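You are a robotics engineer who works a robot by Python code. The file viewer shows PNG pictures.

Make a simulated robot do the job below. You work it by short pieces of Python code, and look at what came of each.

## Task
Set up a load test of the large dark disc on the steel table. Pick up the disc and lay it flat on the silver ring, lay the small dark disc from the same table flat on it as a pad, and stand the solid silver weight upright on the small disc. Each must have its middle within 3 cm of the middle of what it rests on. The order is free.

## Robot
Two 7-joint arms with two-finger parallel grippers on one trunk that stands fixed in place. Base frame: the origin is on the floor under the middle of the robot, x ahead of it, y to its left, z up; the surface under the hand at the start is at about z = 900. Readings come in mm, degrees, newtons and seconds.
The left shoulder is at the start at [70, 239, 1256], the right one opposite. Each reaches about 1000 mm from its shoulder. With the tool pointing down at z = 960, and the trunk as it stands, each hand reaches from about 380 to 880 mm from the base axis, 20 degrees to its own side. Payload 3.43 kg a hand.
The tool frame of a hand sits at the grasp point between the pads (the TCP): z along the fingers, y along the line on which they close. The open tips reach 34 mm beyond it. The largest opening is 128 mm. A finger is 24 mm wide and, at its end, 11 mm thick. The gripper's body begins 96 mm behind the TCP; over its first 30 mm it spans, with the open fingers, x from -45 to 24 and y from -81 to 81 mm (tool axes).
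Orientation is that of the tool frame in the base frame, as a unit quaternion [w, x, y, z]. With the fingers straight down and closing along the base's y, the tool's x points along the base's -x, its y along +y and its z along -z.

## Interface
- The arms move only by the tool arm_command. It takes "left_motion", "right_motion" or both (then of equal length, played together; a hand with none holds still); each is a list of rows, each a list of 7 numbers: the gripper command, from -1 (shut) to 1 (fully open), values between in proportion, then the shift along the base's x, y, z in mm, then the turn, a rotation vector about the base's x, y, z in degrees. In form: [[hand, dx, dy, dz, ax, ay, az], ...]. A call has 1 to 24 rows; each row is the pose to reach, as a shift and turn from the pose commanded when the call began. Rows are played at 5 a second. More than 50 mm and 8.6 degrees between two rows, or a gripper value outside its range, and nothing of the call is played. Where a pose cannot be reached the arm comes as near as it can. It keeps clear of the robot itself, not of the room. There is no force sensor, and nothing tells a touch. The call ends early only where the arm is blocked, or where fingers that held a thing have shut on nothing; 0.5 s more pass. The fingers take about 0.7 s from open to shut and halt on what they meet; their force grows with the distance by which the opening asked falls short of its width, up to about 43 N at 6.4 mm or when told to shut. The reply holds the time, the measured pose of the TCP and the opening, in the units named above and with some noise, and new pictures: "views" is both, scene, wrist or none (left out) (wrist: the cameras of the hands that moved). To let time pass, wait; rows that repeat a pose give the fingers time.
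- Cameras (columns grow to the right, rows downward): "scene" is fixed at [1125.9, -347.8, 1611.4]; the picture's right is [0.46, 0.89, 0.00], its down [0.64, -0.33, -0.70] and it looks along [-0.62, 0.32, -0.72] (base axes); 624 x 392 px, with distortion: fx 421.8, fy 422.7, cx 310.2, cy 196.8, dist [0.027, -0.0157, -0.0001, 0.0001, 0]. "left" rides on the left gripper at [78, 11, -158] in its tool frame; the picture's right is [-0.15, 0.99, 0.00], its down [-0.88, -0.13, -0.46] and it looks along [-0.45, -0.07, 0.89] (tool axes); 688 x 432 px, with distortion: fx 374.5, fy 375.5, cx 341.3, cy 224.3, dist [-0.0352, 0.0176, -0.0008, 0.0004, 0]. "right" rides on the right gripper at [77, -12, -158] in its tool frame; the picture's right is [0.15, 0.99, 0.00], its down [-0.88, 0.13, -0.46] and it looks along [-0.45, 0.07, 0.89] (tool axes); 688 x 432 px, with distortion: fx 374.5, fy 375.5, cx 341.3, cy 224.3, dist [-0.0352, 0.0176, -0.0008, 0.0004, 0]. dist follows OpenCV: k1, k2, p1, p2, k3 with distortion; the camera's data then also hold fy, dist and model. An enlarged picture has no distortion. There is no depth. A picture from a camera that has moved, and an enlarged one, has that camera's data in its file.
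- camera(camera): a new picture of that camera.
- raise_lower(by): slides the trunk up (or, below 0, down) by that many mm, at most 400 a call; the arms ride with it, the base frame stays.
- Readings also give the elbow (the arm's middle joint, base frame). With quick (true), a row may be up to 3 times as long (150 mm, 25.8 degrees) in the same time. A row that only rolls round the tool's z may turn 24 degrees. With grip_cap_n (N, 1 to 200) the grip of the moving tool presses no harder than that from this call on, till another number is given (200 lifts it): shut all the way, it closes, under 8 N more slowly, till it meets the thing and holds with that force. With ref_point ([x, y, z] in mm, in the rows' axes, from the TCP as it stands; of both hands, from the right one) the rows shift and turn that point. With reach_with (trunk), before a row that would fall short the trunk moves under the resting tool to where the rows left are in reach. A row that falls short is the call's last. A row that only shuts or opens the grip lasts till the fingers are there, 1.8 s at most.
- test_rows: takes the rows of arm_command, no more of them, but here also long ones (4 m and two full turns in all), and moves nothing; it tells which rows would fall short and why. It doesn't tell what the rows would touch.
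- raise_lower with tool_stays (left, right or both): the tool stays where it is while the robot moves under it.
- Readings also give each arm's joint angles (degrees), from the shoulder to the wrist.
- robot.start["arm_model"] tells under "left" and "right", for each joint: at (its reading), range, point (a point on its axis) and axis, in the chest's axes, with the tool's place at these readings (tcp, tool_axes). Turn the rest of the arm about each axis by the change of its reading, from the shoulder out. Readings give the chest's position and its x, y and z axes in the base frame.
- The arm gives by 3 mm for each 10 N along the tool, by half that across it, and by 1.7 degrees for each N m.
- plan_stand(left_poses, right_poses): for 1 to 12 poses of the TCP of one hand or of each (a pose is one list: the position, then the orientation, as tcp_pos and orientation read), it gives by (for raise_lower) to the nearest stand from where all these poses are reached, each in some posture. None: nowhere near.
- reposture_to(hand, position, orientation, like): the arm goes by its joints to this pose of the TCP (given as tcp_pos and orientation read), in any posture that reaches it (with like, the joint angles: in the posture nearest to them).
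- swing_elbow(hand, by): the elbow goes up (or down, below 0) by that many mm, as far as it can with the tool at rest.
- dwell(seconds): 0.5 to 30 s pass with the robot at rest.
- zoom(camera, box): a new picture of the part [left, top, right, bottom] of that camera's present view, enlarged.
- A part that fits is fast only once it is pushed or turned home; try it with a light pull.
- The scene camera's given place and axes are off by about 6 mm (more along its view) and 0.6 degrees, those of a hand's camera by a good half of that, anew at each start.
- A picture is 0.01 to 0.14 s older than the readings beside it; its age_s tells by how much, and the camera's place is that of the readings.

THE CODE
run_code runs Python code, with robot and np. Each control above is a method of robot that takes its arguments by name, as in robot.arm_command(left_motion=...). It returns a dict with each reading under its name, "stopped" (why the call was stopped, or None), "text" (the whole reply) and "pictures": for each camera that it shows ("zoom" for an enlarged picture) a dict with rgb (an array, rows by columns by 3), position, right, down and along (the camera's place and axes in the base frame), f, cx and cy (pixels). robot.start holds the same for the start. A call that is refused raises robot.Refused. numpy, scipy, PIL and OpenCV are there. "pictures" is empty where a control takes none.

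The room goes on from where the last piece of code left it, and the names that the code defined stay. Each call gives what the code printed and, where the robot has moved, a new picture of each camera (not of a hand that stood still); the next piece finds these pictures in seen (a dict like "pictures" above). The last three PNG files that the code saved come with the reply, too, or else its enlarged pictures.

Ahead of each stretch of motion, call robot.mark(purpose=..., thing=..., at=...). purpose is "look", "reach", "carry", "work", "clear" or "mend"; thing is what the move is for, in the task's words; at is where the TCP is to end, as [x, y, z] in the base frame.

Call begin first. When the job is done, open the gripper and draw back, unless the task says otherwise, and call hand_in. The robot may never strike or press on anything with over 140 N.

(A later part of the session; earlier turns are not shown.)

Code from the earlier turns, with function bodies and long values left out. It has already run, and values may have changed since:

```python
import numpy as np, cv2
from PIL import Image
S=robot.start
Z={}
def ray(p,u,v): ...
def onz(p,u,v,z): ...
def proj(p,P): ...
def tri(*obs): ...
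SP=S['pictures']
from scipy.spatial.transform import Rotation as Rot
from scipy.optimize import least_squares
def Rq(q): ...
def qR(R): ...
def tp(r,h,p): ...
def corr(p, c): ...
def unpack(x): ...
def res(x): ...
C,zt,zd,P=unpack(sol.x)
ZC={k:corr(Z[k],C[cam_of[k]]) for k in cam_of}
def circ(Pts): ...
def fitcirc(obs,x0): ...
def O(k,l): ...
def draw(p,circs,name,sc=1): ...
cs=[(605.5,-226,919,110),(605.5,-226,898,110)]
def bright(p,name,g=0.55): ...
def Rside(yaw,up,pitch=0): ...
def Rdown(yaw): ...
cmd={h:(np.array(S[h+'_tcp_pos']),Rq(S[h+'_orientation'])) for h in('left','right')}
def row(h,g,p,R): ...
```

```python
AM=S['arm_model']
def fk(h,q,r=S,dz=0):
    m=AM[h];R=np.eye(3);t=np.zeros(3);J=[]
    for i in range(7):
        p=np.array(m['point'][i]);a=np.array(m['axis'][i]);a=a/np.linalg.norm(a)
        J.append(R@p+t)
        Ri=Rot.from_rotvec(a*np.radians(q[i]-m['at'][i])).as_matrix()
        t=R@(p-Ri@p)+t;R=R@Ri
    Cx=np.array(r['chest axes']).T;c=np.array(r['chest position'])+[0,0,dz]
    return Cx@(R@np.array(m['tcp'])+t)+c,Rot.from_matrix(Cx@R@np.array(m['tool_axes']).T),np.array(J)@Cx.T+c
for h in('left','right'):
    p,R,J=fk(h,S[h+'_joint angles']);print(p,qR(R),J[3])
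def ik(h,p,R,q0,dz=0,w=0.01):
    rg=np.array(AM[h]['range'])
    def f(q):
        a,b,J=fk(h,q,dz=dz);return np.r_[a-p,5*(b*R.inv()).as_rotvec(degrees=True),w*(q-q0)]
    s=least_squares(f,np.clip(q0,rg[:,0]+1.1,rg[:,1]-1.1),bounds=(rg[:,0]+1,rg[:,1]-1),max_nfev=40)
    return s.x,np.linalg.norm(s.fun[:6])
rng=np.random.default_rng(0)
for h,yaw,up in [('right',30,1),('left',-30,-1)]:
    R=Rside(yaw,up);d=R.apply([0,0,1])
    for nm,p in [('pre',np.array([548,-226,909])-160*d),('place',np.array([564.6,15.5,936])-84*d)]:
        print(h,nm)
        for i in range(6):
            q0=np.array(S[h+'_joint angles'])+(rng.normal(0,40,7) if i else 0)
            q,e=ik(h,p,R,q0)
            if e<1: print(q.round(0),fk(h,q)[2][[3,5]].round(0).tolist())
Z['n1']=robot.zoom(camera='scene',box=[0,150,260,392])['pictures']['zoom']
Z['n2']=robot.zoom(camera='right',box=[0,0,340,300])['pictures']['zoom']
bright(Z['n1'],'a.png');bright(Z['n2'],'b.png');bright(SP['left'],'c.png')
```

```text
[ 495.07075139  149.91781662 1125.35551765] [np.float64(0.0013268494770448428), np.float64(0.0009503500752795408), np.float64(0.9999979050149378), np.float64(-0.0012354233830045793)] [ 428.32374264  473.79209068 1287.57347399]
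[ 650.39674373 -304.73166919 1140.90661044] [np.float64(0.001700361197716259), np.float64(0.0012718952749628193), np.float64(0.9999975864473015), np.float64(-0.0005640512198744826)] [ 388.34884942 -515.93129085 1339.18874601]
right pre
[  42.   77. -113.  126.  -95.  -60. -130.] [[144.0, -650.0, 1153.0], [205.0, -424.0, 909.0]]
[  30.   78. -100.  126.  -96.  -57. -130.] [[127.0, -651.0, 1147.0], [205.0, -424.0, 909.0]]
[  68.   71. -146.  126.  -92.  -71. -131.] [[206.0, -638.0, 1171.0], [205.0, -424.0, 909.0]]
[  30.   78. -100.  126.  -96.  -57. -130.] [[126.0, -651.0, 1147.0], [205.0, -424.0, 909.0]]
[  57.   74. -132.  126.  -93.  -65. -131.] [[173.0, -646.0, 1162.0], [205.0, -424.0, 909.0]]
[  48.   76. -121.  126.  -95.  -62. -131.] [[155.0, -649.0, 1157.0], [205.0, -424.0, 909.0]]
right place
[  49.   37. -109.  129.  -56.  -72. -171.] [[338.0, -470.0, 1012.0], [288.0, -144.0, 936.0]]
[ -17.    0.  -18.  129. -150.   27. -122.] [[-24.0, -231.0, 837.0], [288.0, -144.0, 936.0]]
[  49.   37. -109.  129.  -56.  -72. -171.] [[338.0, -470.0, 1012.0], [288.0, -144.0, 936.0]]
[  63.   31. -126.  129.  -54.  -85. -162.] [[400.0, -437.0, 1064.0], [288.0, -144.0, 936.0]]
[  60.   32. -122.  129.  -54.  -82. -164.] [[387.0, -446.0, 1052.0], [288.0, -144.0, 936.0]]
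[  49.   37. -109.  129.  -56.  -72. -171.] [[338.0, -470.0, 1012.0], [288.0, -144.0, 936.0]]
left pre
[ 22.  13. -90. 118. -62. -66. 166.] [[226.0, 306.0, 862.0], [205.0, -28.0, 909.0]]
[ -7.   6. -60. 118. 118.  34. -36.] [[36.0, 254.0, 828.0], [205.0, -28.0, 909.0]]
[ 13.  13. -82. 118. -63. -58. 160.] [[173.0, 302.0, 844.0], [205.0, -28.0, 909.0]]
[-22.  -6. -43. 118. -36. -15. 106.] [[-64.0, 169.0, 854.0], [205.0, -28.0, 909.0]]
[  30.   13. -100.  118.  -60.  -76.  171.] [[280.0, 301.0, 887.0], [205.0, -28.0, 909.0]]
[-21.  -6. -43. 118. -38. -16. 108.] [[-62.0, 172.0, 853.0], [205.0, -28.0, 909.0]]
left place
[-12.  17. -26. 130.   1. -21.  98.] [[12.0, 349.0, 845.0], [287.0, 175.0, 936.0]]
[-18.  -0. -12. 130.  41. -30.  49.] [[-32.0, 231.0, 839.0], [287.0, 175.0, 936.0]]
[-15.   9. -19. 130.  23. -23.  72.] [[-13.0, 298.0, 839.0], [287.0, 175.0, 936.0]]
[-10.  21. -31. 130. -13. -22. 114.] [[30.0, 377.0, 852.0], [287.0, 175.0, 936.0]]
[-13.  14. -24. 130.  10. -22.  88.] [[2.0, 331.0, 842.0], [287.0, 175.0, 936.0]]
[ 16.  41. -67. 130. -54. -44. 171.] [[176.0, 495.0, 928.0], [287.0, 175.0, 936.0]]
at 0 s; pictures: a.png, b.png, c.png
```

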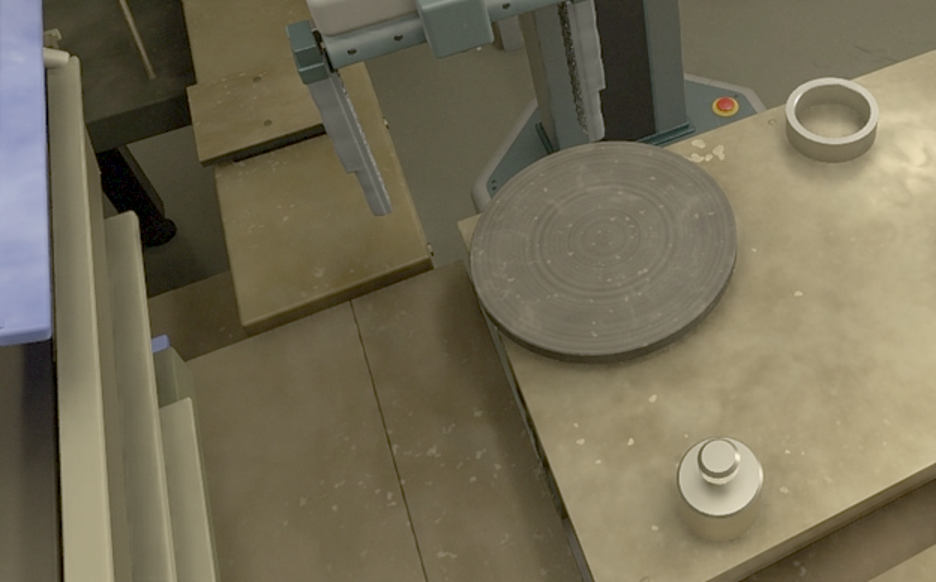

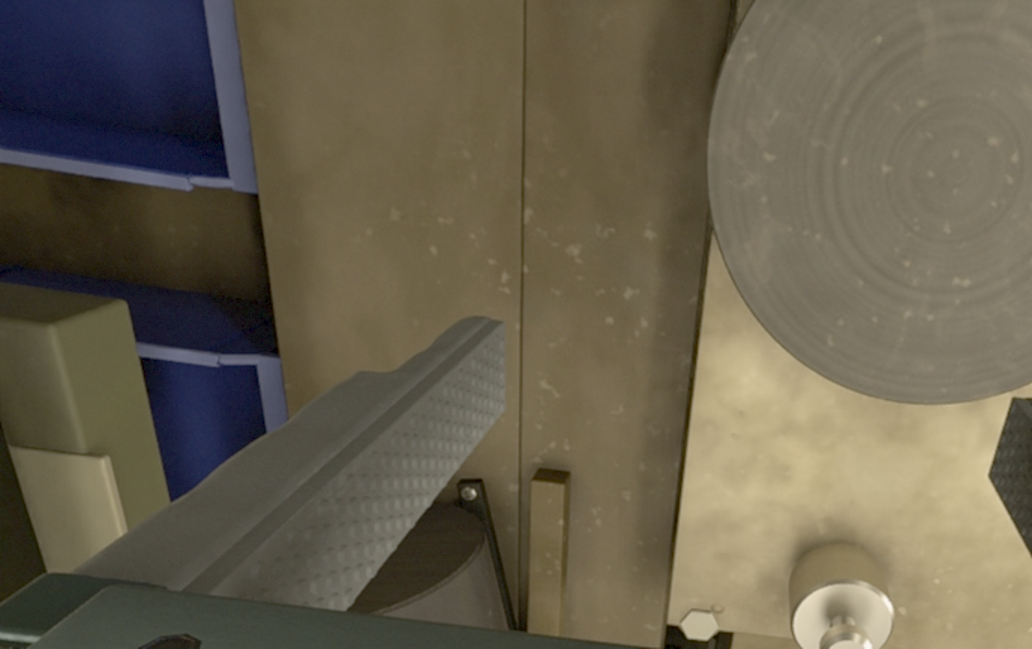

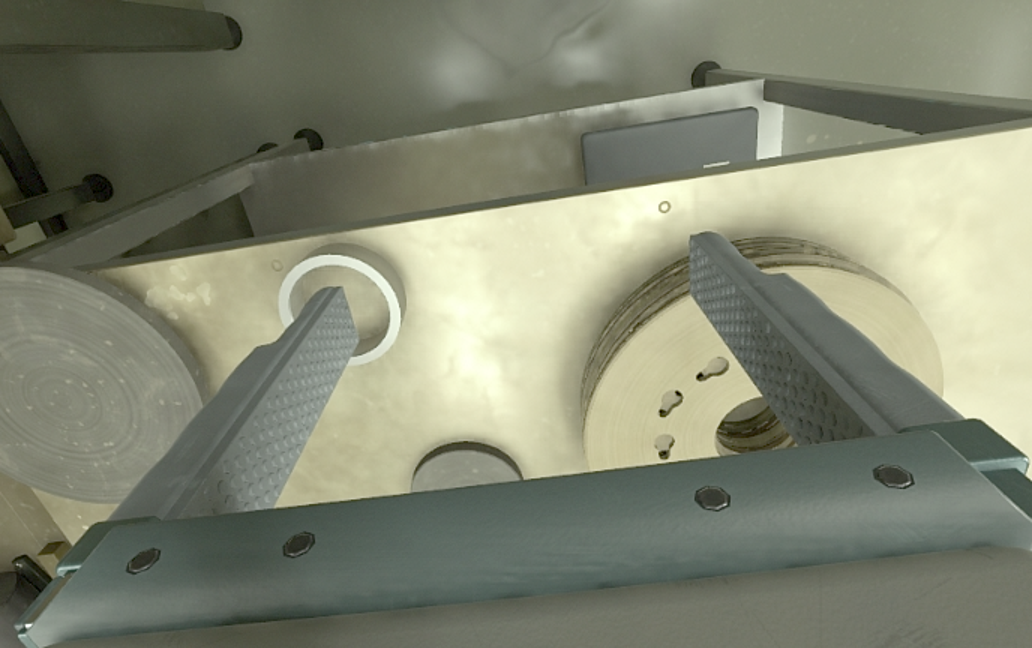

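```python
for k,c in [('n1','s'),('n2','r'),('l2','l'),('l1','l'),('s1','s')]: ZC[k]=corr(Z[k],C[c])
print('bench corner',tri((ZC['n1'],434/1.5,268/1.5),(ZC['l2'],38/1.5,352/1.5)))
print('table lower edge',[ (lambda o,d:(o+d*(515-o[0])/d[0]).round(1))(*ray(ZC['l2'],u/1.5,v/1.5)) for u,v in [(1030,287),(600,353),(270,400)]])
from scipy.spatial.transform import Slerp
q0=np.array(S['left_joint angles'])
for yaw in (-15,-20,-25,-30):
  for up in (1,-1):
    R=Rside(yaw,up);d=R.apply([0,0,1])
    g=np.array([550,-215,909])-84*d;pl=np.array([564.6,15.5,936])-84*d
    t=robot.plan_stand(left_poses=[list(map(float,list(p)+qR(R))) for p in (g-75*d,g,g+[0,0,50],pl,pl-75*d)])
    print(yaw,up,t['text'])
R=Rside(-25,-1);d=R.apply([0,0,1]);pre=np.array([550,-215,909])-160*d
for up in (1,-1):
  for s in ([20,13,-90,118,-62,-66,166 if up<0 else -14],[-20,0,-40,118,-30,-15,100 if up<0 else -80],[50,13,-120,118,-62,-90,166 if up<0 else 0]):
    q,e=ik('left',pre,Rside(-25,up),np.array(s,float));print(up,q.round(0),round(e,1))
    for a in np.linspace(0,1,6):
        p,Rr,J=fk('left',q0+(q-q0)*a);print('   ',p.round(0),Rr.apply([0,0,1]).round(2),J[3].round(0),J[5].round(0))
```

```text
bench corner (array([ 487.6, -346.9,  784. ]), [24.4, 24.4])
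table lower edge [array([515. ,  99.4, 872.2]), array([515. , -47.9, 872.3]), array([ 515. , -169.8,  867. ])]
-15 1 by: 0.0
-15 -1 by: 0.0
-20 1 by: 0.0
-20 -1 by: 0.0
-25 1 by: 0.0
-25 -1 by: 0.0
-30 1 by: 0.0
-30 -1 by: 0.0
1 [ 18.  11. -89. 116. -65. -70. -16.] 0.0
    [ 495.  150. 1125.] [ 0. -0. -1.] [ 428.  474. 1288.] [ 494.  150. 1361.]
    [ 568.  101. 1009.] [ 0.29 -0.03 -0.96] [ 444.  439. 1188.] [ 500.  109. 1235.]
    [596.  41. 919.] [ 0.55 -0.11 -0.83] [ 428.  402. 1084.] [ 466.   68. 1115.]
    [574. -28. 870.] [ 0.75 -0.24 -0.61] [380. 364. 987.] [ 396.   27. 1014.]
    [507. -96. 866.] [ 0.87 -0.36 -0.33] [304. 325. 907.] [301. -11. 943.]
    [ 405. -147.  909.] [ 0.91 -0.42 -0.  ] [206. 285. 851.] [191. -48. 909.]
1 [-27. -13. -40. 116. -45. -11. -73.] 0.0
    [ 495.  150. 1125.] [ 0. -0. -1.] [ 428.  474. 1288.] [ 494.  150. 1361.]
    [ 529.   -7. 1013.] [ 0.15 -0.4  -0.9 ] [ 444.  409. 1129.] [ 493.   89. 1226.]
    [ 519. -137.  965.] [ 0.3  -0.74 -0.61] [377. 339. 974.] [ 449.   37. 1108.]
    [ 500. -195.  957.] [ 0.53 -0.81 -0.25] [241. 267. 864.] [ 376.   -3. 1016.]
    [ 470. -182.  944.] [ 0.77 -0.64 -0.03] [ 68. 195. 829.] [289. -31. 951.]
    [ 405. -147.  909.] [ 0.91 -0.42  0.  ] [-98. 125. 878.] [191. -48. 909.]
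1 [  42.    6. -114.  116.  -54.  -96.   -1.] 0.0
    [ 495.  150. 1125.] [ 0. -0. -1.] [ 428.  474. 1288.] [ 494.  150. 1361.]
    [ 563.  125. 1016.] [ 0.28  0.11 -0.95] [ 452.  432. 1216.] [ 497.   98. 1241.]
    [594.  81. 933.] [ 0.56  0.13 -0.82] [ 455.  388. 1139.] [ 462.   50. 1126.]
    [581.  10. 883.] [ 0.79  0.   -0.61] [ 438.  343. 1062.] [ 394.   10. 1027.]
    [517. -74. 874.] [ 0.92 -0.22 -0.34] [402. 297. 990.] [300. -23. 953.]
    [ 405. -147.  909.] [ 0.91 -0.42  0.  ] [348. 251. 930.] [191. -48. 909.]
-1 [ 18.  11. -89. 116. -65. -70. 164.] 0.0
    [ 495.  150. 1125.] [ 0. -0. -1.] [ 428.  474. 1288.] [ 494.  150. 1361.]
    [ 568.  101. 1009.] [ 0.29 -0.03 -0.96] [ 444.  439. 1188.] [ 500.  109. 1235.]
    [596.  41. 919.] [ 0.55 -0.11 -0.83] [ 428.  402. 1084.] [ 466.   67. 1115.]
    [574. -28. 870.] [ 0.75 -0.24 -0.61] [380. 364. 987.] [ 396.   27. 1014.]
    [507. -96. 866.] [ 0.87 -0.36 -0.33] [304. 325. 907.] [301. -11. 944.]
    [ 405. -147.  909.] [ 0.91 -0.42 -0.  ] [206. 285. 851.] [191. -48. 909.]
-1 [-29. -14. -39. 116. -36.  -9.  98.] 0.0
    [ 495.  150. 1125.] [ 0. -0. -1.] [ 428.  474. 1288.] [ 494.  150. 1361.]
    [ 521.  -11. 1013.] [ 0.12 -0.42 -0.9 ] [ 444.  407. 1128.] [ 493.   87. 1226.]
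    [ 506. -145.  967.] [ 0.24 -0.76 -0.6 ] [376. 335. 971.] [ 448.   35. 1108.]
    [ 487. -205.  962.] [ 0.47 -0.85 -0.23] [237. 262. 861.] [ 376.   -5. 1017.]
    [ 463. -190.  948.] [ 0.74 -0.67 -0.02] [ 62. 187. 830.] [289. -32. 952.]
    [ 405. -147.  909.] [ 0.91 -0.42 -0.  ] [-104.  115.  884.] [191. -48. 909.]
-1 [  31.    9. -102.  116.  -61.  -83.  171.] 0.0
    [ 495.  150. 1125.] [ 0. -0. -1.] [ 428.  474. 1288.] [ 494.  150. 1361.]
    [ 567.  116. 1012.] [ 0.29  0.05 -0.96] [ 447.  437. 1203.] [ 499.  105. 1238.]
    [597.  65. 925.] [ 0.56  0.02 -0.83] [ 442.  399. 1112.] [ 465.   61. 1120.]
    [580.  -5. 873.] [ 0.77 -0.11 -0.62] [ 411.  359. 1025.] [ 397.   21. 1020.]
    [513. -83. 867.] [ 0.9  -0.29 -0.34] [357. 318. 947.] [302. -16. 948.]
    [ 405. -147.  909.] [ 0.91 -0.42 -0.  ] [283. 277. 885.] [191. -48. 909.]
at 0 s; pictures: scene
```

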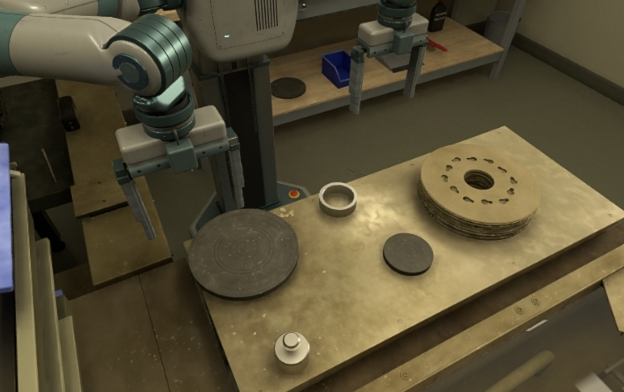

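```python
from math import comb
def bez(Ps,s):
    n=len(Ps)-1;return sum(comb(n,i)*s**i*(1-s)**(n-i)*np.array(P,float) for i,P in enumerate(Ps))
def slerp(Ra,Rb,s): return Rot.from_rotvec((Rb*Ra.inv()).as_rotvec()*s)*Ra
def lpath(c,yaw,up,s,ex=1.0):
    R=Rside(yaw,up);d=R.apply([0,0,1]);pre=np.array(c)-162*d
    p0,R0=cmd['left']
    return bez([p0,[530,20,1040],[440,-150,1000],pre],s),slerp(R0,R,s**ex)
for yaw in (-20,-30,-35):
  for up in (1,-1):
    c=np.array([545,-215,909.]);R=Rside(yaw,up);d=R.apply([0,0,1])
    g=c-84*d;pl=np.array([564.6,15.5,936])-84*d
    rows=[row('left',0,*lpath(c,yaw,up,s)) for s in np.linspace(0,1,13)[1:]]
    rows+=[row('left',0,p,R) for p in (g,g+[0,0,55],pl+[0,0,28],pl,pl-80*d)]
    print(yaw,up,round(np.linalg.norm(rows[-1][4:])),robot.test_rows(left_motion=rows)['text'])
```

```text
-20 1 132 left hand would fall short: row 9, 10, 11, 12, 13, 14, 15, 16, 17 (row 9: joint 2, 6 at its end (1 is at the shoulder); short by 29.0 mm and 11.0 degrees; another posture of the arm reaches the last pose; with reach_with the robot looks for a place from which the rows are in reach)
-20 -1 109 every row is in reach
-30 1 139 left hand would fall short: row 9, 10, 11, 12, 13, 14, 15 (row 9: joint 2, 6 at its end (1 is at the shoulder); short by 15.0 mm and 6.0 degrees; another posture of the arm reaches the last pose; with reach_with the robot looks for a place from which the rows are in reach)
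-30 -1 104 every row is in reach
-35 1 142 left hand would fall short: row 9, 10, 11, 12, 13 (row 9: joint 2, 6 at its end (1 is at the shoulder); short by 7.0 mm and 3.0 degrees; another posture of the arm reaches the last pose; with reach_with the robot looks for a place from which the rows are in reach)
-35 -1 102 every row is in reach
at 0 s; pictures: scene
```

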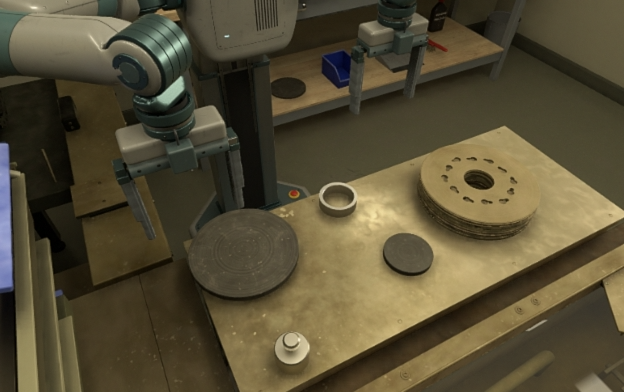

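```python
cmd['right']=(cmd['right'][0],Rdown(0));cmd['left']=(cmd['left'][0],Rdown(0))
def ease(n,k=1.0):
    t=np.linspace(0,1,n+1)[1:];return (1-k)*t+k*(3*t**2-2*t**3)
def steps(h,path):
    P=[cmd[h]]+[(np.array(p),R) for g,p,R in path]
    return round(max(np.linalg.norm(b[0]-a[0]) for a,b in zip(P,P[1:])),1),round(max(np.degrees((b[1]*a[1].inv()).magnitude()) for a,b in zip(P,P[1:])),1)
def go(views='both',test=False,cap=None,**paths):
    kw={h+'_motion':[row(h,*w) for w in path] for h,path in paths.items()}
    for h,path in paths.items(): print(h,len(path),'rows, max step',steps(h,path))
    t=robot.test_rows(**kw)['text']
    if test or 'every row is in reach' not in t:
        print('TEST:',t);return None
    if cap: kw['grip_cap_n']=cap
    r=robot.arm_command(views=views,**kw)
    for h,path in paths.items():
        cmd[h]=(np.array(path[-1][1],float),path[-1][2])
        print(h,'cmd',cmd[h][0].round(1),'meas',r[h+'_tcp_pos'],'rot err',(Rq(r[h+'_orientation'])*cmd[h][1].inv()).as_rotvec(degrees=True).round(2),'gap',r[h+'_finger_gap'],r[h+'_joint angles'],r[h+'_elbow'])
    print('stopped',r['stopped'],'t',r['time_s'],r['chest position'])
    return r
c0=np.array([605.5,-226.]);u=np.array([np.cos(np.radians(-10)),np.sin(np.radians(-10))])
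pA=np.r_[c0+114*u,939]
p0,R0=cmd['right']
path=[(1,bez([p0,pA+[-10,-8,130],pA+[0,0,70],pA],s),slerp(R0,Rdown(-10),min(1,s*1.3))) for s in ease(12)]
robot.mark(purpose='reach',thing='large dark disc',at=pA.tolist())
r=go(right=path)
```

```text
right 12 rows, max step (np.float64(26.6), np.float64(1.6))
right cmd [ 717.8 -245.8  939. ] meas [717.1, -246.3, 940.6] rot err [-0.13 -0.22  0.02] gap 128.0 [88.6, 33.0, -100.0, 75.8, -89.0, 79.1, -127.1] [444.5, -444.4, 1240.5]
stopped None t 3.5 [5.8, -0.4, 1256.2]
at 4 s; pictures: scene, right
```

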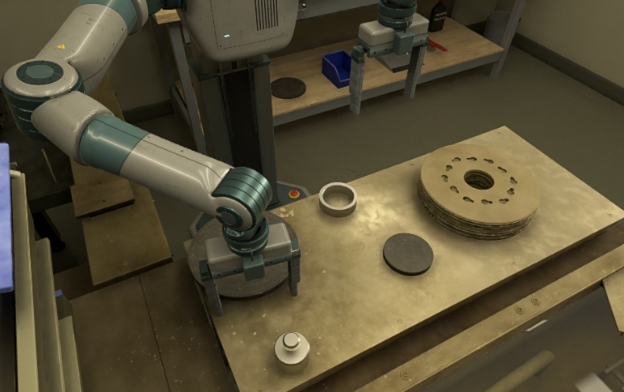

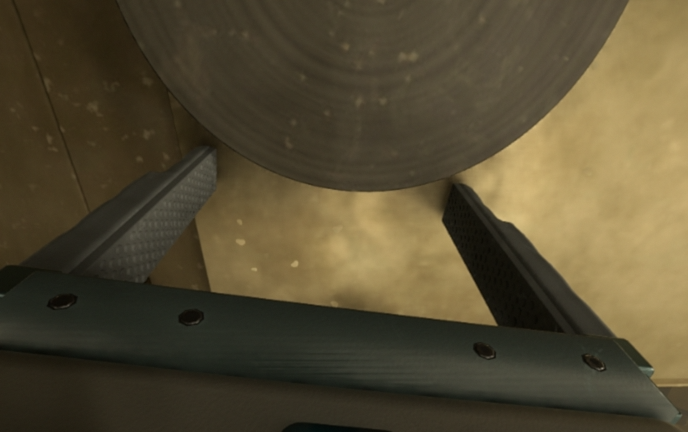

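```python
pr=corr(seen['right'],C['r'])
draw(pr,[(605.5,-226,919,110)],'a.png',sc=1.5)
print(tri((pr,240,242),(ZC['n1'],580/1.5,441/1.5)),tri((pr,295,264),(ZC['n1'],631/1.5,441/1.5)))
print(tri((pr,411,56),(ZC['rdisc'],345,281),(ZC['s1'],735/1.5,205/1.5)),tri((pr,381,100),(ZC['s1'],713/1.5,294/1.5)))
print(fitcirc([(pr,u_,v_) for u_,v_ in [(117,0),(170,95),(363,191),(560,112),(629,0)]]+O('disc',[(112,215),(305,60),(470,190),(280,346)]),[605,-226,919,110]))
z=robot.zoom(camera='scene',box=[185,240,325,328])['pictures']['zoom'];bright(z,'b.png')
zc=corr(z,C['s']);print([proj(zc,tp(r,'right',[-12,y,34]))*1.5 for y in(-64,64)])
```

```text
(array([ 756.1, -305.3,  900.1]), [1.1, 1.1]) (array([ 773. , -272.4,  900.1]), [1.4, 1.4])
(array([ 651.8, -209.4,  919.8]), [2.6, 1.6, 1.1]) (array([ 670.9, -222.8,  920.4]), [1.8, 1.8])
(array([ 607.4, -227. ,  920.9,  109.3]), array([ 0. ,  1.4, -1.3,  1.8, -2.5, -0.7,  0.4,  1.2, -0.4]))
[array([[250.76239109, 495.01732434]]), array([[705.05441789, 375.83638053]])]
at 4 s; pictures: a.png, b.png
```

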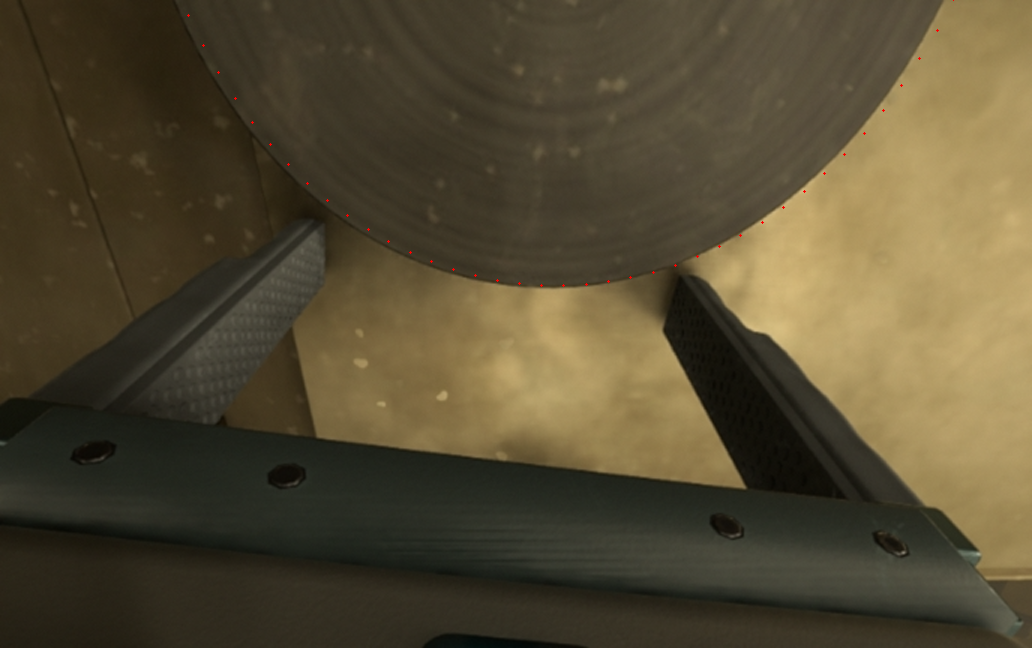

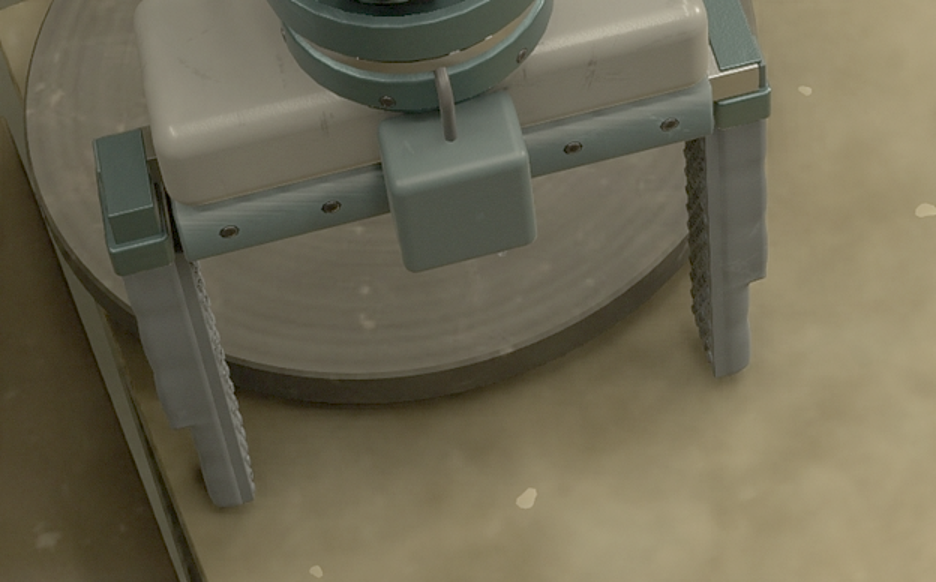

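```python
pB=np.r_[pA[:2]-70*u,938]
robot.mark(purpose='work',thing='large dark disc',at=pB.tolist())
r=go(right=[(1,pA+(pB-pA)*s,Rdown(-10)) for s in ease(10,0.8)])
```

```text
right 10 rows, max step (np.float64(9.7), np.float64(0.0))
right cmd [ 648.8 -233.6  938. ] meas [651.1, -234.4, 939.6] rot err [-0.14 -0.33 -0.21] gap 128.0 [89.1, 38.7, -100.5, 92.9, -91.8, 78.8, -115.3] [423.8, -484.1, 1244.7]
stopped None t 5.9 [6.2, -0.5, 1256.2]
at 6 s; pictures: scene, right
```

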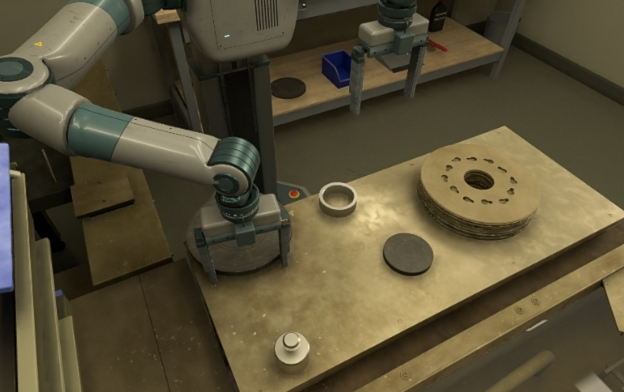

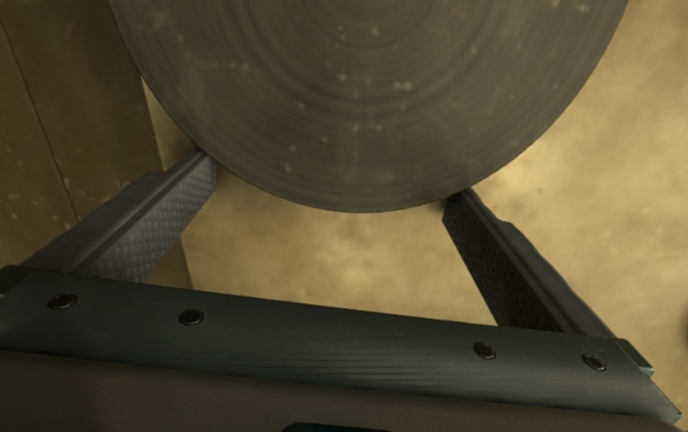

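```python
pr=corr(seen['right'],C['r'])
print(circ([onz(pr,u_,v_,920) for u_,v_ in [(110,0),(142,77),(205,152),(355,213),(470,187),(629,0)]]))
zl=robot.zoom(camera='left',box=[0,120,260,300])['pictures']['zoom'];zlc=corr(zl,C['l'])
zs=robot.zoom(camera='scene',box=[170,180,330,290])['pictures']['zoom'];zsc=corr(zs,C['s'])
cs=[(551,-216.5,920,109.5)]
draw(zlc,cs,'a.png',1.5);draw(zsc,cs,'b.png',1.5);draw(pr,cs,'c.png',1.5)
```

```text
(array([ 552. , -216.1]), np.float64(107.7), array([-0.5,  0.6,  0.1, -0.1, -0.1,  0.1]))
at 6 s; pictures: a.png, b.png, c.png
```

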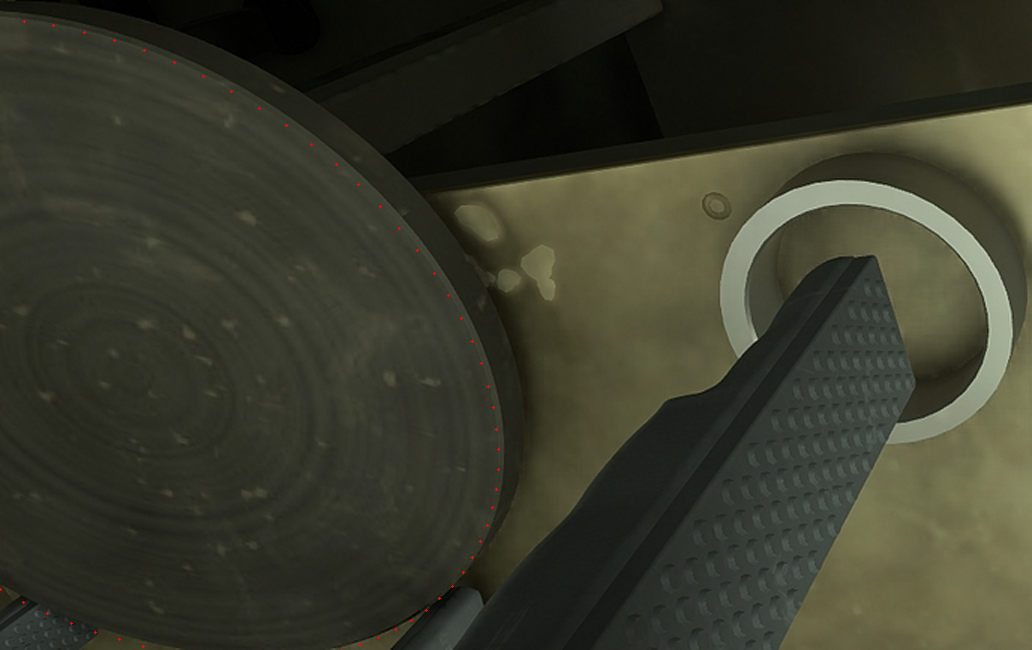

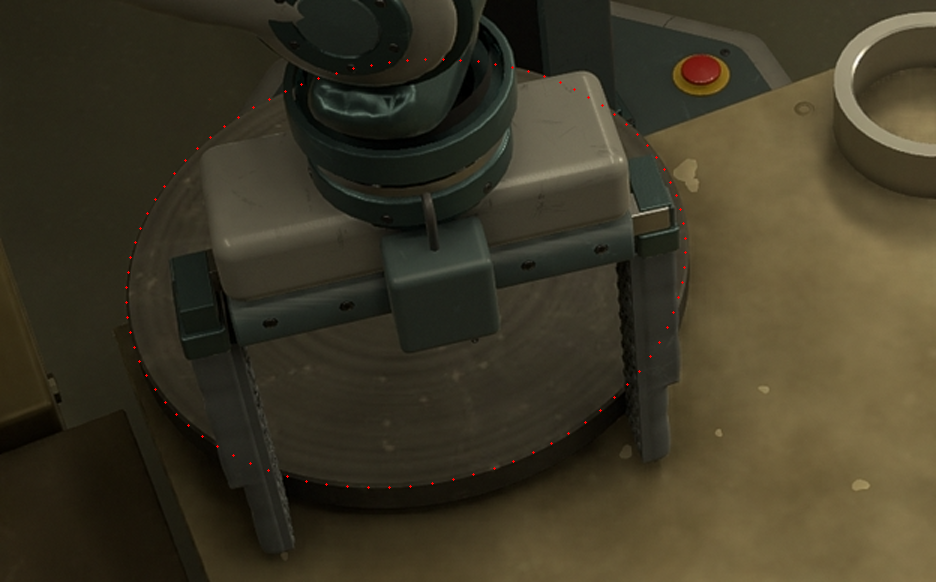

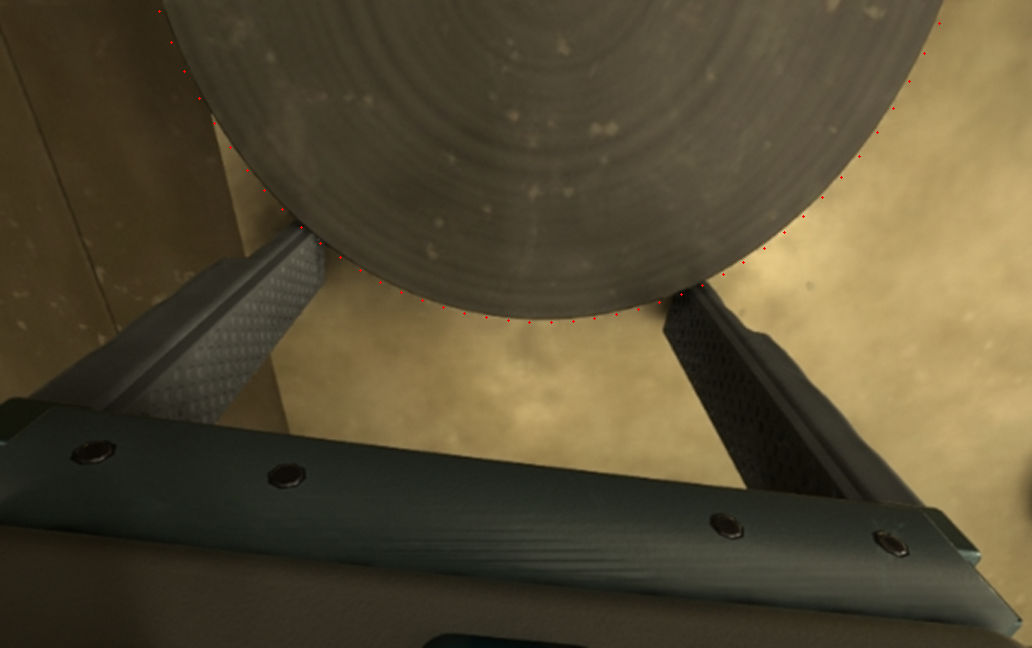

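```python
print('stack',fitcirc(O('sstack',[(113,165),(240,74),(483,230),(350,320)])+O('lstack',[(77,395),(390,143),(585,300),(150,225)]),[660,280,945,135]))
pW=np.array([756,60,1080.])
for yaw in (0,-10,-30,20):
    path=[(1,bez([pB,pB+np.r_[35*u,15],[720,-200,1080],pW],s),slerp(Rdown(-10),Rdown(yaw),s)) for s in ease(13)]
    path+=[(1,[756.5,70.6,937],Rdown(yaw)),(1,[756.5,70.6,1020],Rdown(yaw)),(1,[565,15,1020],Rdown(yaw)),(1,[565,15,983],Rdown(yaw)),(1,[842,-231,1040],Rdown(yaw)),(1,[842,-231,942],Rdown(yaw))]
    go(right=path,test=True)
    q=np.array(r['right_joint angles'])
    for w in path[12:]:
        q,e=ik('right',np.array(w[1]),w[2],q);print('  ',yaw,q.round(0),round(e,1),fk('right',q)[2][3].round(0))
```

```text
stack (array([688.5, 300.6, 956.8, 127.3]), array([-1.2, -0.1,  1.6, -1. , -0.5, -1.1, -0.9,  3. ]))
right 19 rows, max step (np.float64(374.8), np.float64(1.2))
TEST: right hand would fall short: row 18, 19 (row 18: joint 7 at its end (1 is at the shoulder); short by 3.0 mm and 0.0 degrees; no clear posture reaches the last pose from here; it does with the tool turned by [0.0, -15.0, 0.0] degrees about the base axes; with reach_with the robot looks for a place from which the rows are in reach)
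   0 [  96.   -9.  -93.   34.  -83.   93. -137.] 0.0 [ 486. -143. 1297.]
   0 [  85.  -12.  -97.   28.  -87.   83. -140.] 0.0 [ 480. -120. 1214.]
   0 [  91.  -10.  -95.   32.  -85.   88. -138.] 0.0 [ 485. -132. 1263.]
   0 [  99.   13. -102.   98.  -82.   79.  -98.] 0.0 [ 489. -309. 1317.]
   0 [  96.   13. -104.   97.  -85.   76.  -97.] 0.0 [ 492. -306. 1295.]
   0 [  92.    6.  -90.   15.  -90.   91. -171.] 4.1 [ 499. -251. 1267.]
   0 [  84.    6.  -91.   15.  -90.   83. -171.] 7.0 [ 497. -250. 1213.]
right 19 rows, max step (np.float64(374.8), np.float64(0.0))
TEST: right hand would fall short: row 19 (row 19: the arm is stretched; short by 61.0 mm and 0.0 degrees; no clear posture reaches the last pose from here; it does with the tool turned by [17.0, -25.0, 0.0] degrees about the base axes; with reach_with the robot looks for a place from which the rows are in reach)
   -10 [  96.   -9.  -93.   34.  -83.   92. -127.] 0.0 [ 486. -143. 1298.]
   -10 [  85.  -12.  -97.   28.  -87.   83. -130.] 0.0 [ 480. -120. 1215.]
   -10 [  91.  -10.  -95.   32.  -85.   88. -128.] 0.0 [ 485. -132. 1263.]
   -10 [ 100.   13. -103.   98.  -82.   78.  -88.] 0.0 [ 489. -308. 1320.]
   -10 [  97.   13. -105.   97.  -85.   76.  -87.] 0.0 [ 492. -306. 1298.]
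   -10 [  92.    4.  -99.   10.  -81.   90. -164.] 3.6 [ 499. -235. 1267.]
   -10 [  85.    4. -100.   10.  -81.   82. -164.] 6.5 [ 497. -235. 1213.]
right 19 rows, max step (np.float64(374.8), np.float64(2.3))
TEST: right hand would fall short: row 19 (row 19: the arm is stretched; short by 61.0 mm and 0.0 degrees; no clear posture reaches the last pose from here; it does with the tool turned by [8.0, -29.0, 0.0] degrees about the base axes; with reach_with the robot looks for a place from which the rows are in reach)
   -30 [  96.   -9.  -94.   34.  -83.   92. -107.] 0.0 [ 486. -143. 1298.]
   -30 [  85.  -12.  -97.   28.  -87.   83. -110.] 0.0 [ 480. -120. 1215.]
   -30 [  91.  -10.  -95.   32.  -85.   88. -108.] 0.0 [ 485. -131. 1263.]
   -30 [ 100.   13. -104.   98.  -81.   77.  -68.] 0.0 [ 489. -307. 1325.]
   -30 [  98.   13. -106.   97.  -84.   75.  -67.] 0.0 [ 492. -304. 1303.]
   -30 [  92.    4. -100.   10.  -80.   90. -144.] 3.6 [ 499. -235. 1267.]
   -30 [  85.    4. -101.   10.  -80.   82. -144.] 6.5 [ 497. -235. 1213.]
right 19 rows, max step (np.float64(374.8), np.float64(3.5))
TEST: right hand would fall short: row 18, 19 (row 18: joint 7 at its end (1 is at the shoulder); short by 46.0 mm and 0.0 degrees; no clear posture reaches the last pose from here; it does with the tool turned by [10.0, -28.0, 0.0] degrees about the base axes; with reach_with the robot looks for a place from which the rows are in reach)
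   20 [  96.   -9.  -93.   34.  -84.   93. -157.] 0.0 [ 486. -144. 1297.]
   20 [  85.  -12.  -97.   28.  -88.   83. -160.] 0.0 [ 480. -120. 1214.]
   20 [  91.  -10.  -95.   32.  -85.   88. -158.] 0.0 [ 486. -132. 1262.]
   20 [  99.   14. -101.   98.  -83.   80. -117.] 0.0 [ 490. -310. 1313.]
   20 [  96.   13. -103.   97.  -86.   77. -117.] 0.0 [ 493. -307. 1291.]
   20 [  92.   18.  -92.   44.  -90.   87. -171.] 33.5 [ 487. -340. 1271.]
   20 [  86.   17.  -96.   43.  -90.   79. -171.] 34.9 [ 487. -335. 1224.]
at 6 s; pictures: scene
```

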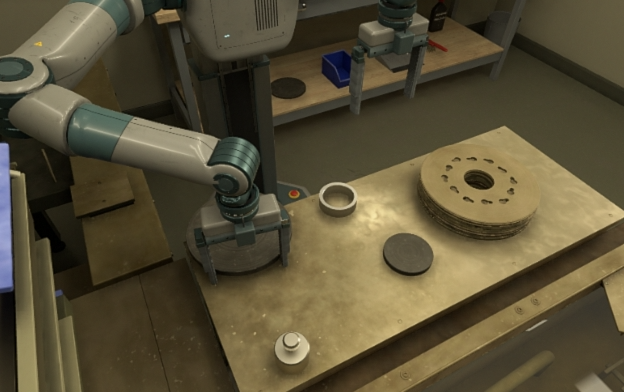

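```python
pW=np.array([752,62,1060.])
c=np.array([550,-216,910.]);yaw=-23;RL=Rside(yaw,-1);d=RL.apply([0,0,1])
g=c-85*d;pl=np.array([564.6,15.5,936])-85*d
print('grasp',g,'tip corners',[ (g+RL.apply([x,0,34])).round(1) for x in(-12,12)])
rp=[(1,bez([pB,pB+np.r_[35*u,15],[720,-200,1060],pW],s),Rdown(-10)) for s in ease(5)]
lp=[(0,*lpath(c,yaw,-1,s)) for s in np.linspace(0,1,13)[1:]]+[(0,p,RL) for p in (g,g+[0,0,55],pl+[0,0,28],pl,pl-80*d)]
go(right=rp+[rp[-1]]*len(lp),left=[(1,*cmd['left'])]*len(rp)+lp,test=True)
for s in np.linspace(0,1,13):
    p,R=lpath(c,yaw,-1,s);gap=128-(128-64)*min(1,s*1.5)
    Q=p+R.apply([[x,y,z] for x in(-12,12) for y in(-gap/2-11,-gap/2,gap/2,gap/2+11) for z in(34,0,-50)]+[[x,y,-96] for x in(-45,24) for y in (-81,81)]+[[100,11,-140]])
    dd=np.hypot(np.maximum(0,np.linalg.norm(Q[:,:2]-c[:2],axis=1)-110),np.maximum(0,abs(Q[:,2]-910)-10)).min()
    dt=np.hypot(np.maximum(0,515-Q[:,0]),np.maximum(0,Q[:,2]-900)).min()
    print(round(s,2),p.round(0),'disc',round(dd),'table',round(dt),'wrist',(p+R.apply([0,0,-236])).round(0))
```

```text
grasp [ 471.75708746 -182.78785408  910.        ] tip corners [array([ 507.7, -185. ,  910. ]), array([ 498.4, -207.1,  910. ])]
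right 22 rows, max step (np.float64(132.4), np.float64(0.0))
left 22 rows, max step (np.float64(232.0), np.float64(9.0))
TEST: every row is in reach
0.0 [ 499.  151. 1123.] disc 250 table 189 wrist [ 499.  151. 1359.]
0.08 [ 504.  118. 1103.] disc 219 table 162 wrist [ 486.  144. 1337.]
0.17 [ 505.   83. 1084.] disc 189 table 137 wrist [ 466.  134. 1312.]
0.25 [ 502.   49. 1067.] disc 162 table 115 wrist [ 442.  121. 1284.]
0.33 [ 496.   15. 1051.] disc 139 table 96 wrist [ 413.  105. 1252.]
0.42 [ 487.  -18. 1035.] disc 119 table 81 wrist [ 382.   87. 1218.]
0.5 [ 476.  -49. 1019.] disc 89 table 68 wrist [ 350.   68. 1181.]
0.58 [ 464.  -77. 1003.] disc 58 table 59 wrist [ 317.   46. 1141.]
0.67 [ 451. -102.  987.] disc 34 table 55 wrist [ 285.   24. 1098.]
0.75 [ 437. -123.  970.] disc 17 table 56 wrist [2.550e+02 1.000e+00 1.054e+03]
0.83 [ 424. -138.  951.] disc 13 table 62 wrist [ 227.  -21. 1007.]
0.92 [ 412. -149.  932.] disc 15 table 70 wrist [203. -42. 959.]
1.0 [ 401. -153.  910.] disc 29 table 78 wrist [184. -60. 910.]
at 6 s; pictures: scene
```

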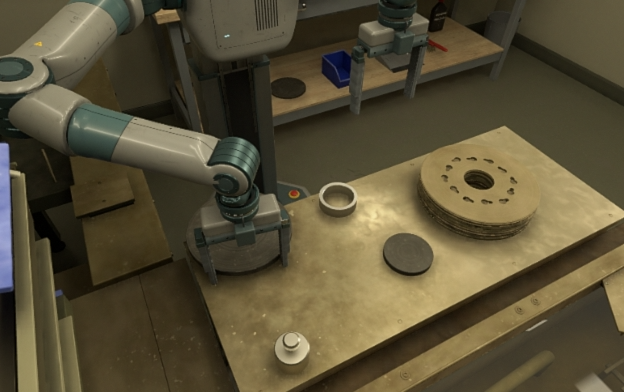

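```python
robot.mark(purpose='clear',thing='large dark disc',at=pW.tolist())
r=go(right=[(1,bez([pB,pB+np.r_[45*u,50],[720,-215,1060],pW],s),Rdown(-10)) for s in ease(17)])
def lpath(c,yaw,up,s):
    R=Rside(yaw,up);d=R.apply([0,0,1]);pre=np.array(c)-156*d
    p0,R0=cmd['left']
    return bez([p0,[525,45,1055],[460,-60,1000],pre-35*d+[0,0,28],pre],s),slerp(R0,R,s)
for s in np.linspace(0,1,21)[8:]:
    p,R=lpath(c,yaw,-1,s);gap=128-(128-64)*min(1,s*1.5)
    Q=p+R.apply([[x,y,z] for x in(-12,12) for y in(-gap/2-11,-gap/2,gap/2,gap/2+11) for z in(34,0,-50)]+[[x,y,-96] for x in(-45,24) for y in (-81,81)]+[[100,11,-140]])
    dd=np.hypot(np.maximum(0,np.linalg.norm(Q[:,:2]-c[:2],axis=1)-110),np.maximum(0,abs(Q[:,2]-910)-10)).min()
    dt=np.hypot(np.maximum(0,515-Q[:,0]),np.maximum(0,Q[:,2]-900)).min()
    dr=np.hypot(np.maximum(0,np.linalg.norm(Q[:,:2]-[564.6,15.5],axis=1)-43),np.maximum(0,Q[:,2]-926)).min()
    print(round(s,2),p.round(0),'disc',round(dd),'table',round(dt),'ring',round(dr),'wrist',(p+R.apply([0,0,-236])).round(0))
lp=[(0,*lpath(c,yaw,-1,s)) for s in np.linspace(0,1,19)[1:]]+[(0,p,RL) for p in (g,g+[0,0,55],pl+[0,0,28],pl,pl-80*d)]
go(left=lp,test=True)
```

```text
right 17 rows, max step (np.float64(41.1), np.float64(0.0))
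right cmd [ 752.   62. 1060.] meas [753.1, 64.1, 1061.8] rot err [-0.1   0.12 -0.1 ] gap 128.0 [95.2, -6.5, -94.5, 39.9, -82.9, 90.6, -123.6] [486.8, -161.4, 1292.3]
stopped None t 10.5 [5.5, 1.9, 1257.6]
0.4 [ 473.  -11. 1023.] disc 111 table 74 ring 56 wrist [ 373.   92. 1210.]
0.45 [ 464.  -29. 1012.] disc 99 table 68 ring 55 wrist [ 350.   81. 1187.]
0.5 [ 454.  -47. 1000.] disc 87 table 64 ring 62 wrist [ 328.   70. 1162.]
0.55 [444. -63. 989.] disc 76 table 64 ring 76 wrist [ 305.   58. 1137.]
0.6 [434. -79. 978.] disc 63 table 66 ring 93 wrist [ 284.   45. 1111.]
0.65 [425. -93. 968.] disc 52 table 70 ring 109 wrist [ 263.   32. 1085.]
0.7 [ 417. -107.  958.] disc 46 table 74 ring 125 wrist [ 244.   19. 1059.]
0.75 [ 410. -119.  948.] disc 40 table 78 ring 138 wrist [ 228.    5. 1032.]
0.8 [ 405. -129.  939.] disc 36 table 81 ring 150 wrist [ 213.   -9. 1006.]
0.85 [ 401. -138.  931.] disc 32 table 83 ring 159 wrist [202. -23. 981.]
0.9 [ 400. -146.  923.] disc 29 table 82 ring 165 wrist [193. -36. 956.]
0.95 [ 402. -151.  916.] disc 27 table 79 ring 169 wrist [189. -50. 933.]
1.0 [ 406. -155.  910.] disc 25 table 73 ring 169 wrist [189. -63. 910.]
left 23 rows, max step (np.float64(232.0), np.float64(6.0))
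TEST: every row is in reach
at 10 s; pictures: scene, right
```

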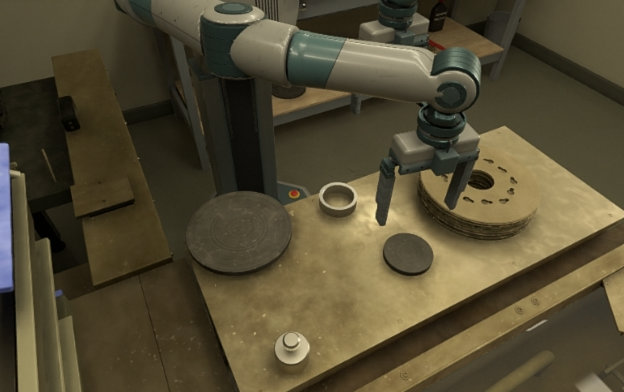

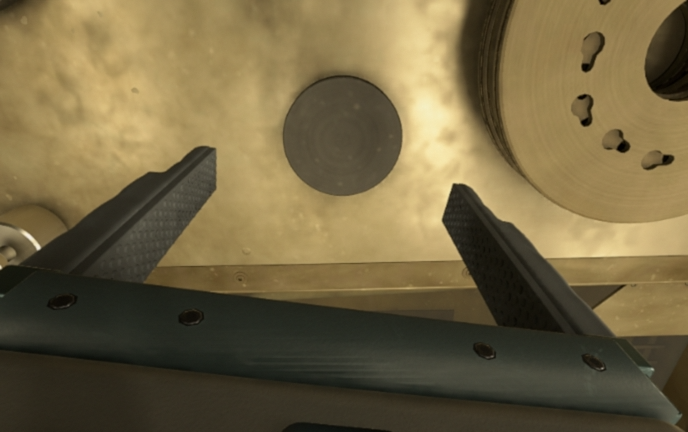

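```python
pr1=corr(seen['right'],C['r'])
print('small',circ([onz(pr1,u_,v_,912) for u_,v_ in [(283,136),(402,136),(343,76),(342,196)]]))
zs=robot.zoom(camera='scene',box=[170,180,330,280])['pictures']['zoom'];zsc=corr(zs,C['s'])
draw(zsc,[(550,-216,920,109.5)],'a.png',1.5)
lp=[(1-min(1,s*1.5),*lpath(c,yaw,-1,s)) for s in ease(24,0.85)]
robot.mark(purpose='reach',thing='large dark disc',at=g.tolist())
r=go(left=lp)
```

```text
small (array([757.2,  68.6]), np.float64(49.7), array([-0.4, -0.4,  0.4,  0.3]))
left 24 rows, max step (np.float64(27.6), np.float64(6.4))
left cmd [ 406.4 -155.   910. ] meas [407.2, -154.4, 908.9] rot err [-0.02  0.18 -0.02] gap 64.0 [23.2, 8.1, -94.7, 115.0, -63.9, -78.2, 165.9] [234.8, 265.8, 858.6]
stopped None t 16.1 [5.2, 0.7, 1254.1]
at 16 s; pictures: scene, left, a.png
```

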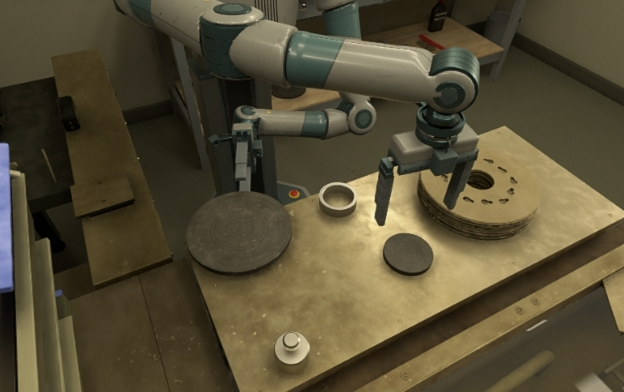

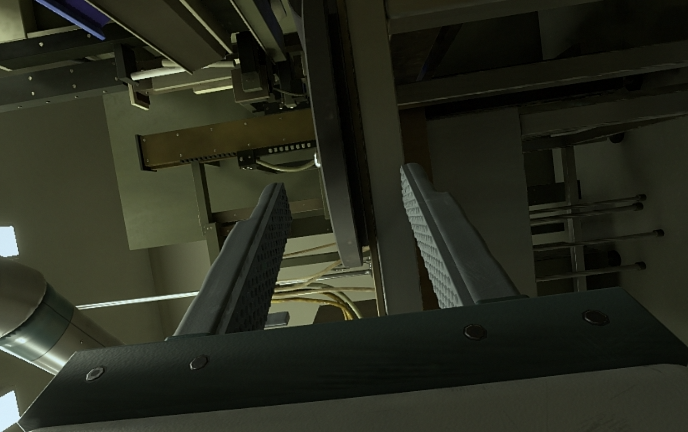

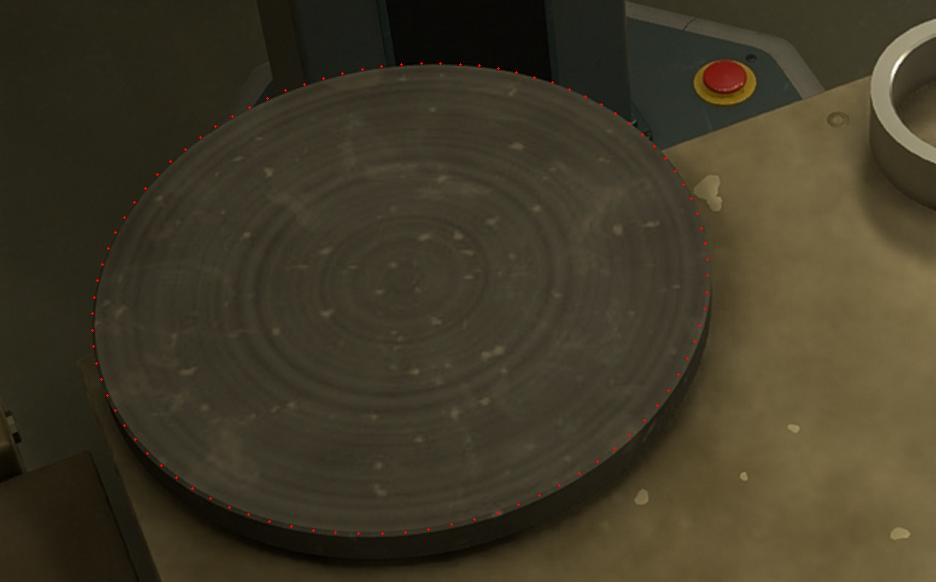

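```python
z=robot.zoom(camera='left',box=[200,110,500,300])['pictures']['zoom'];zc=corr(z,C['l'])
zb=dict(zc);zb['rgb']=(255*(z['rgb']/255.)**.55).astype(np.uint8)
im=draw(zb,[(550.5,-215.5,920,109.5),(550.5,-215.5,900,109.5),(564.6,15.5,925,43)],None,1.5)
for u_,v_ in proj(zc,np.array([[515,y,zz] for y in range(-330,200,15) for zz in(900,872)])): cv2.circle(im,(int(u_*1.5),int(v_*1.5)),1,(0,255,0),-1)
Image.fromarray(im).save('a.png');bright(z,'b.png')
zs=robot.zoom(camera='scene',box=[190,100,350,210])['pictures']['zoom'];bright(zs,'c.png')
print([proj(corr(zs,C['s']),tp(r,'left',[x,-32,34]))*1.5 for x in(-12,12)])
```

```text
[array([[340.90893199, 425.09329436]]), array([[284.35785936, 427.37680237]])]
at 16 s; pictures: a.png, b.png, c.png
```

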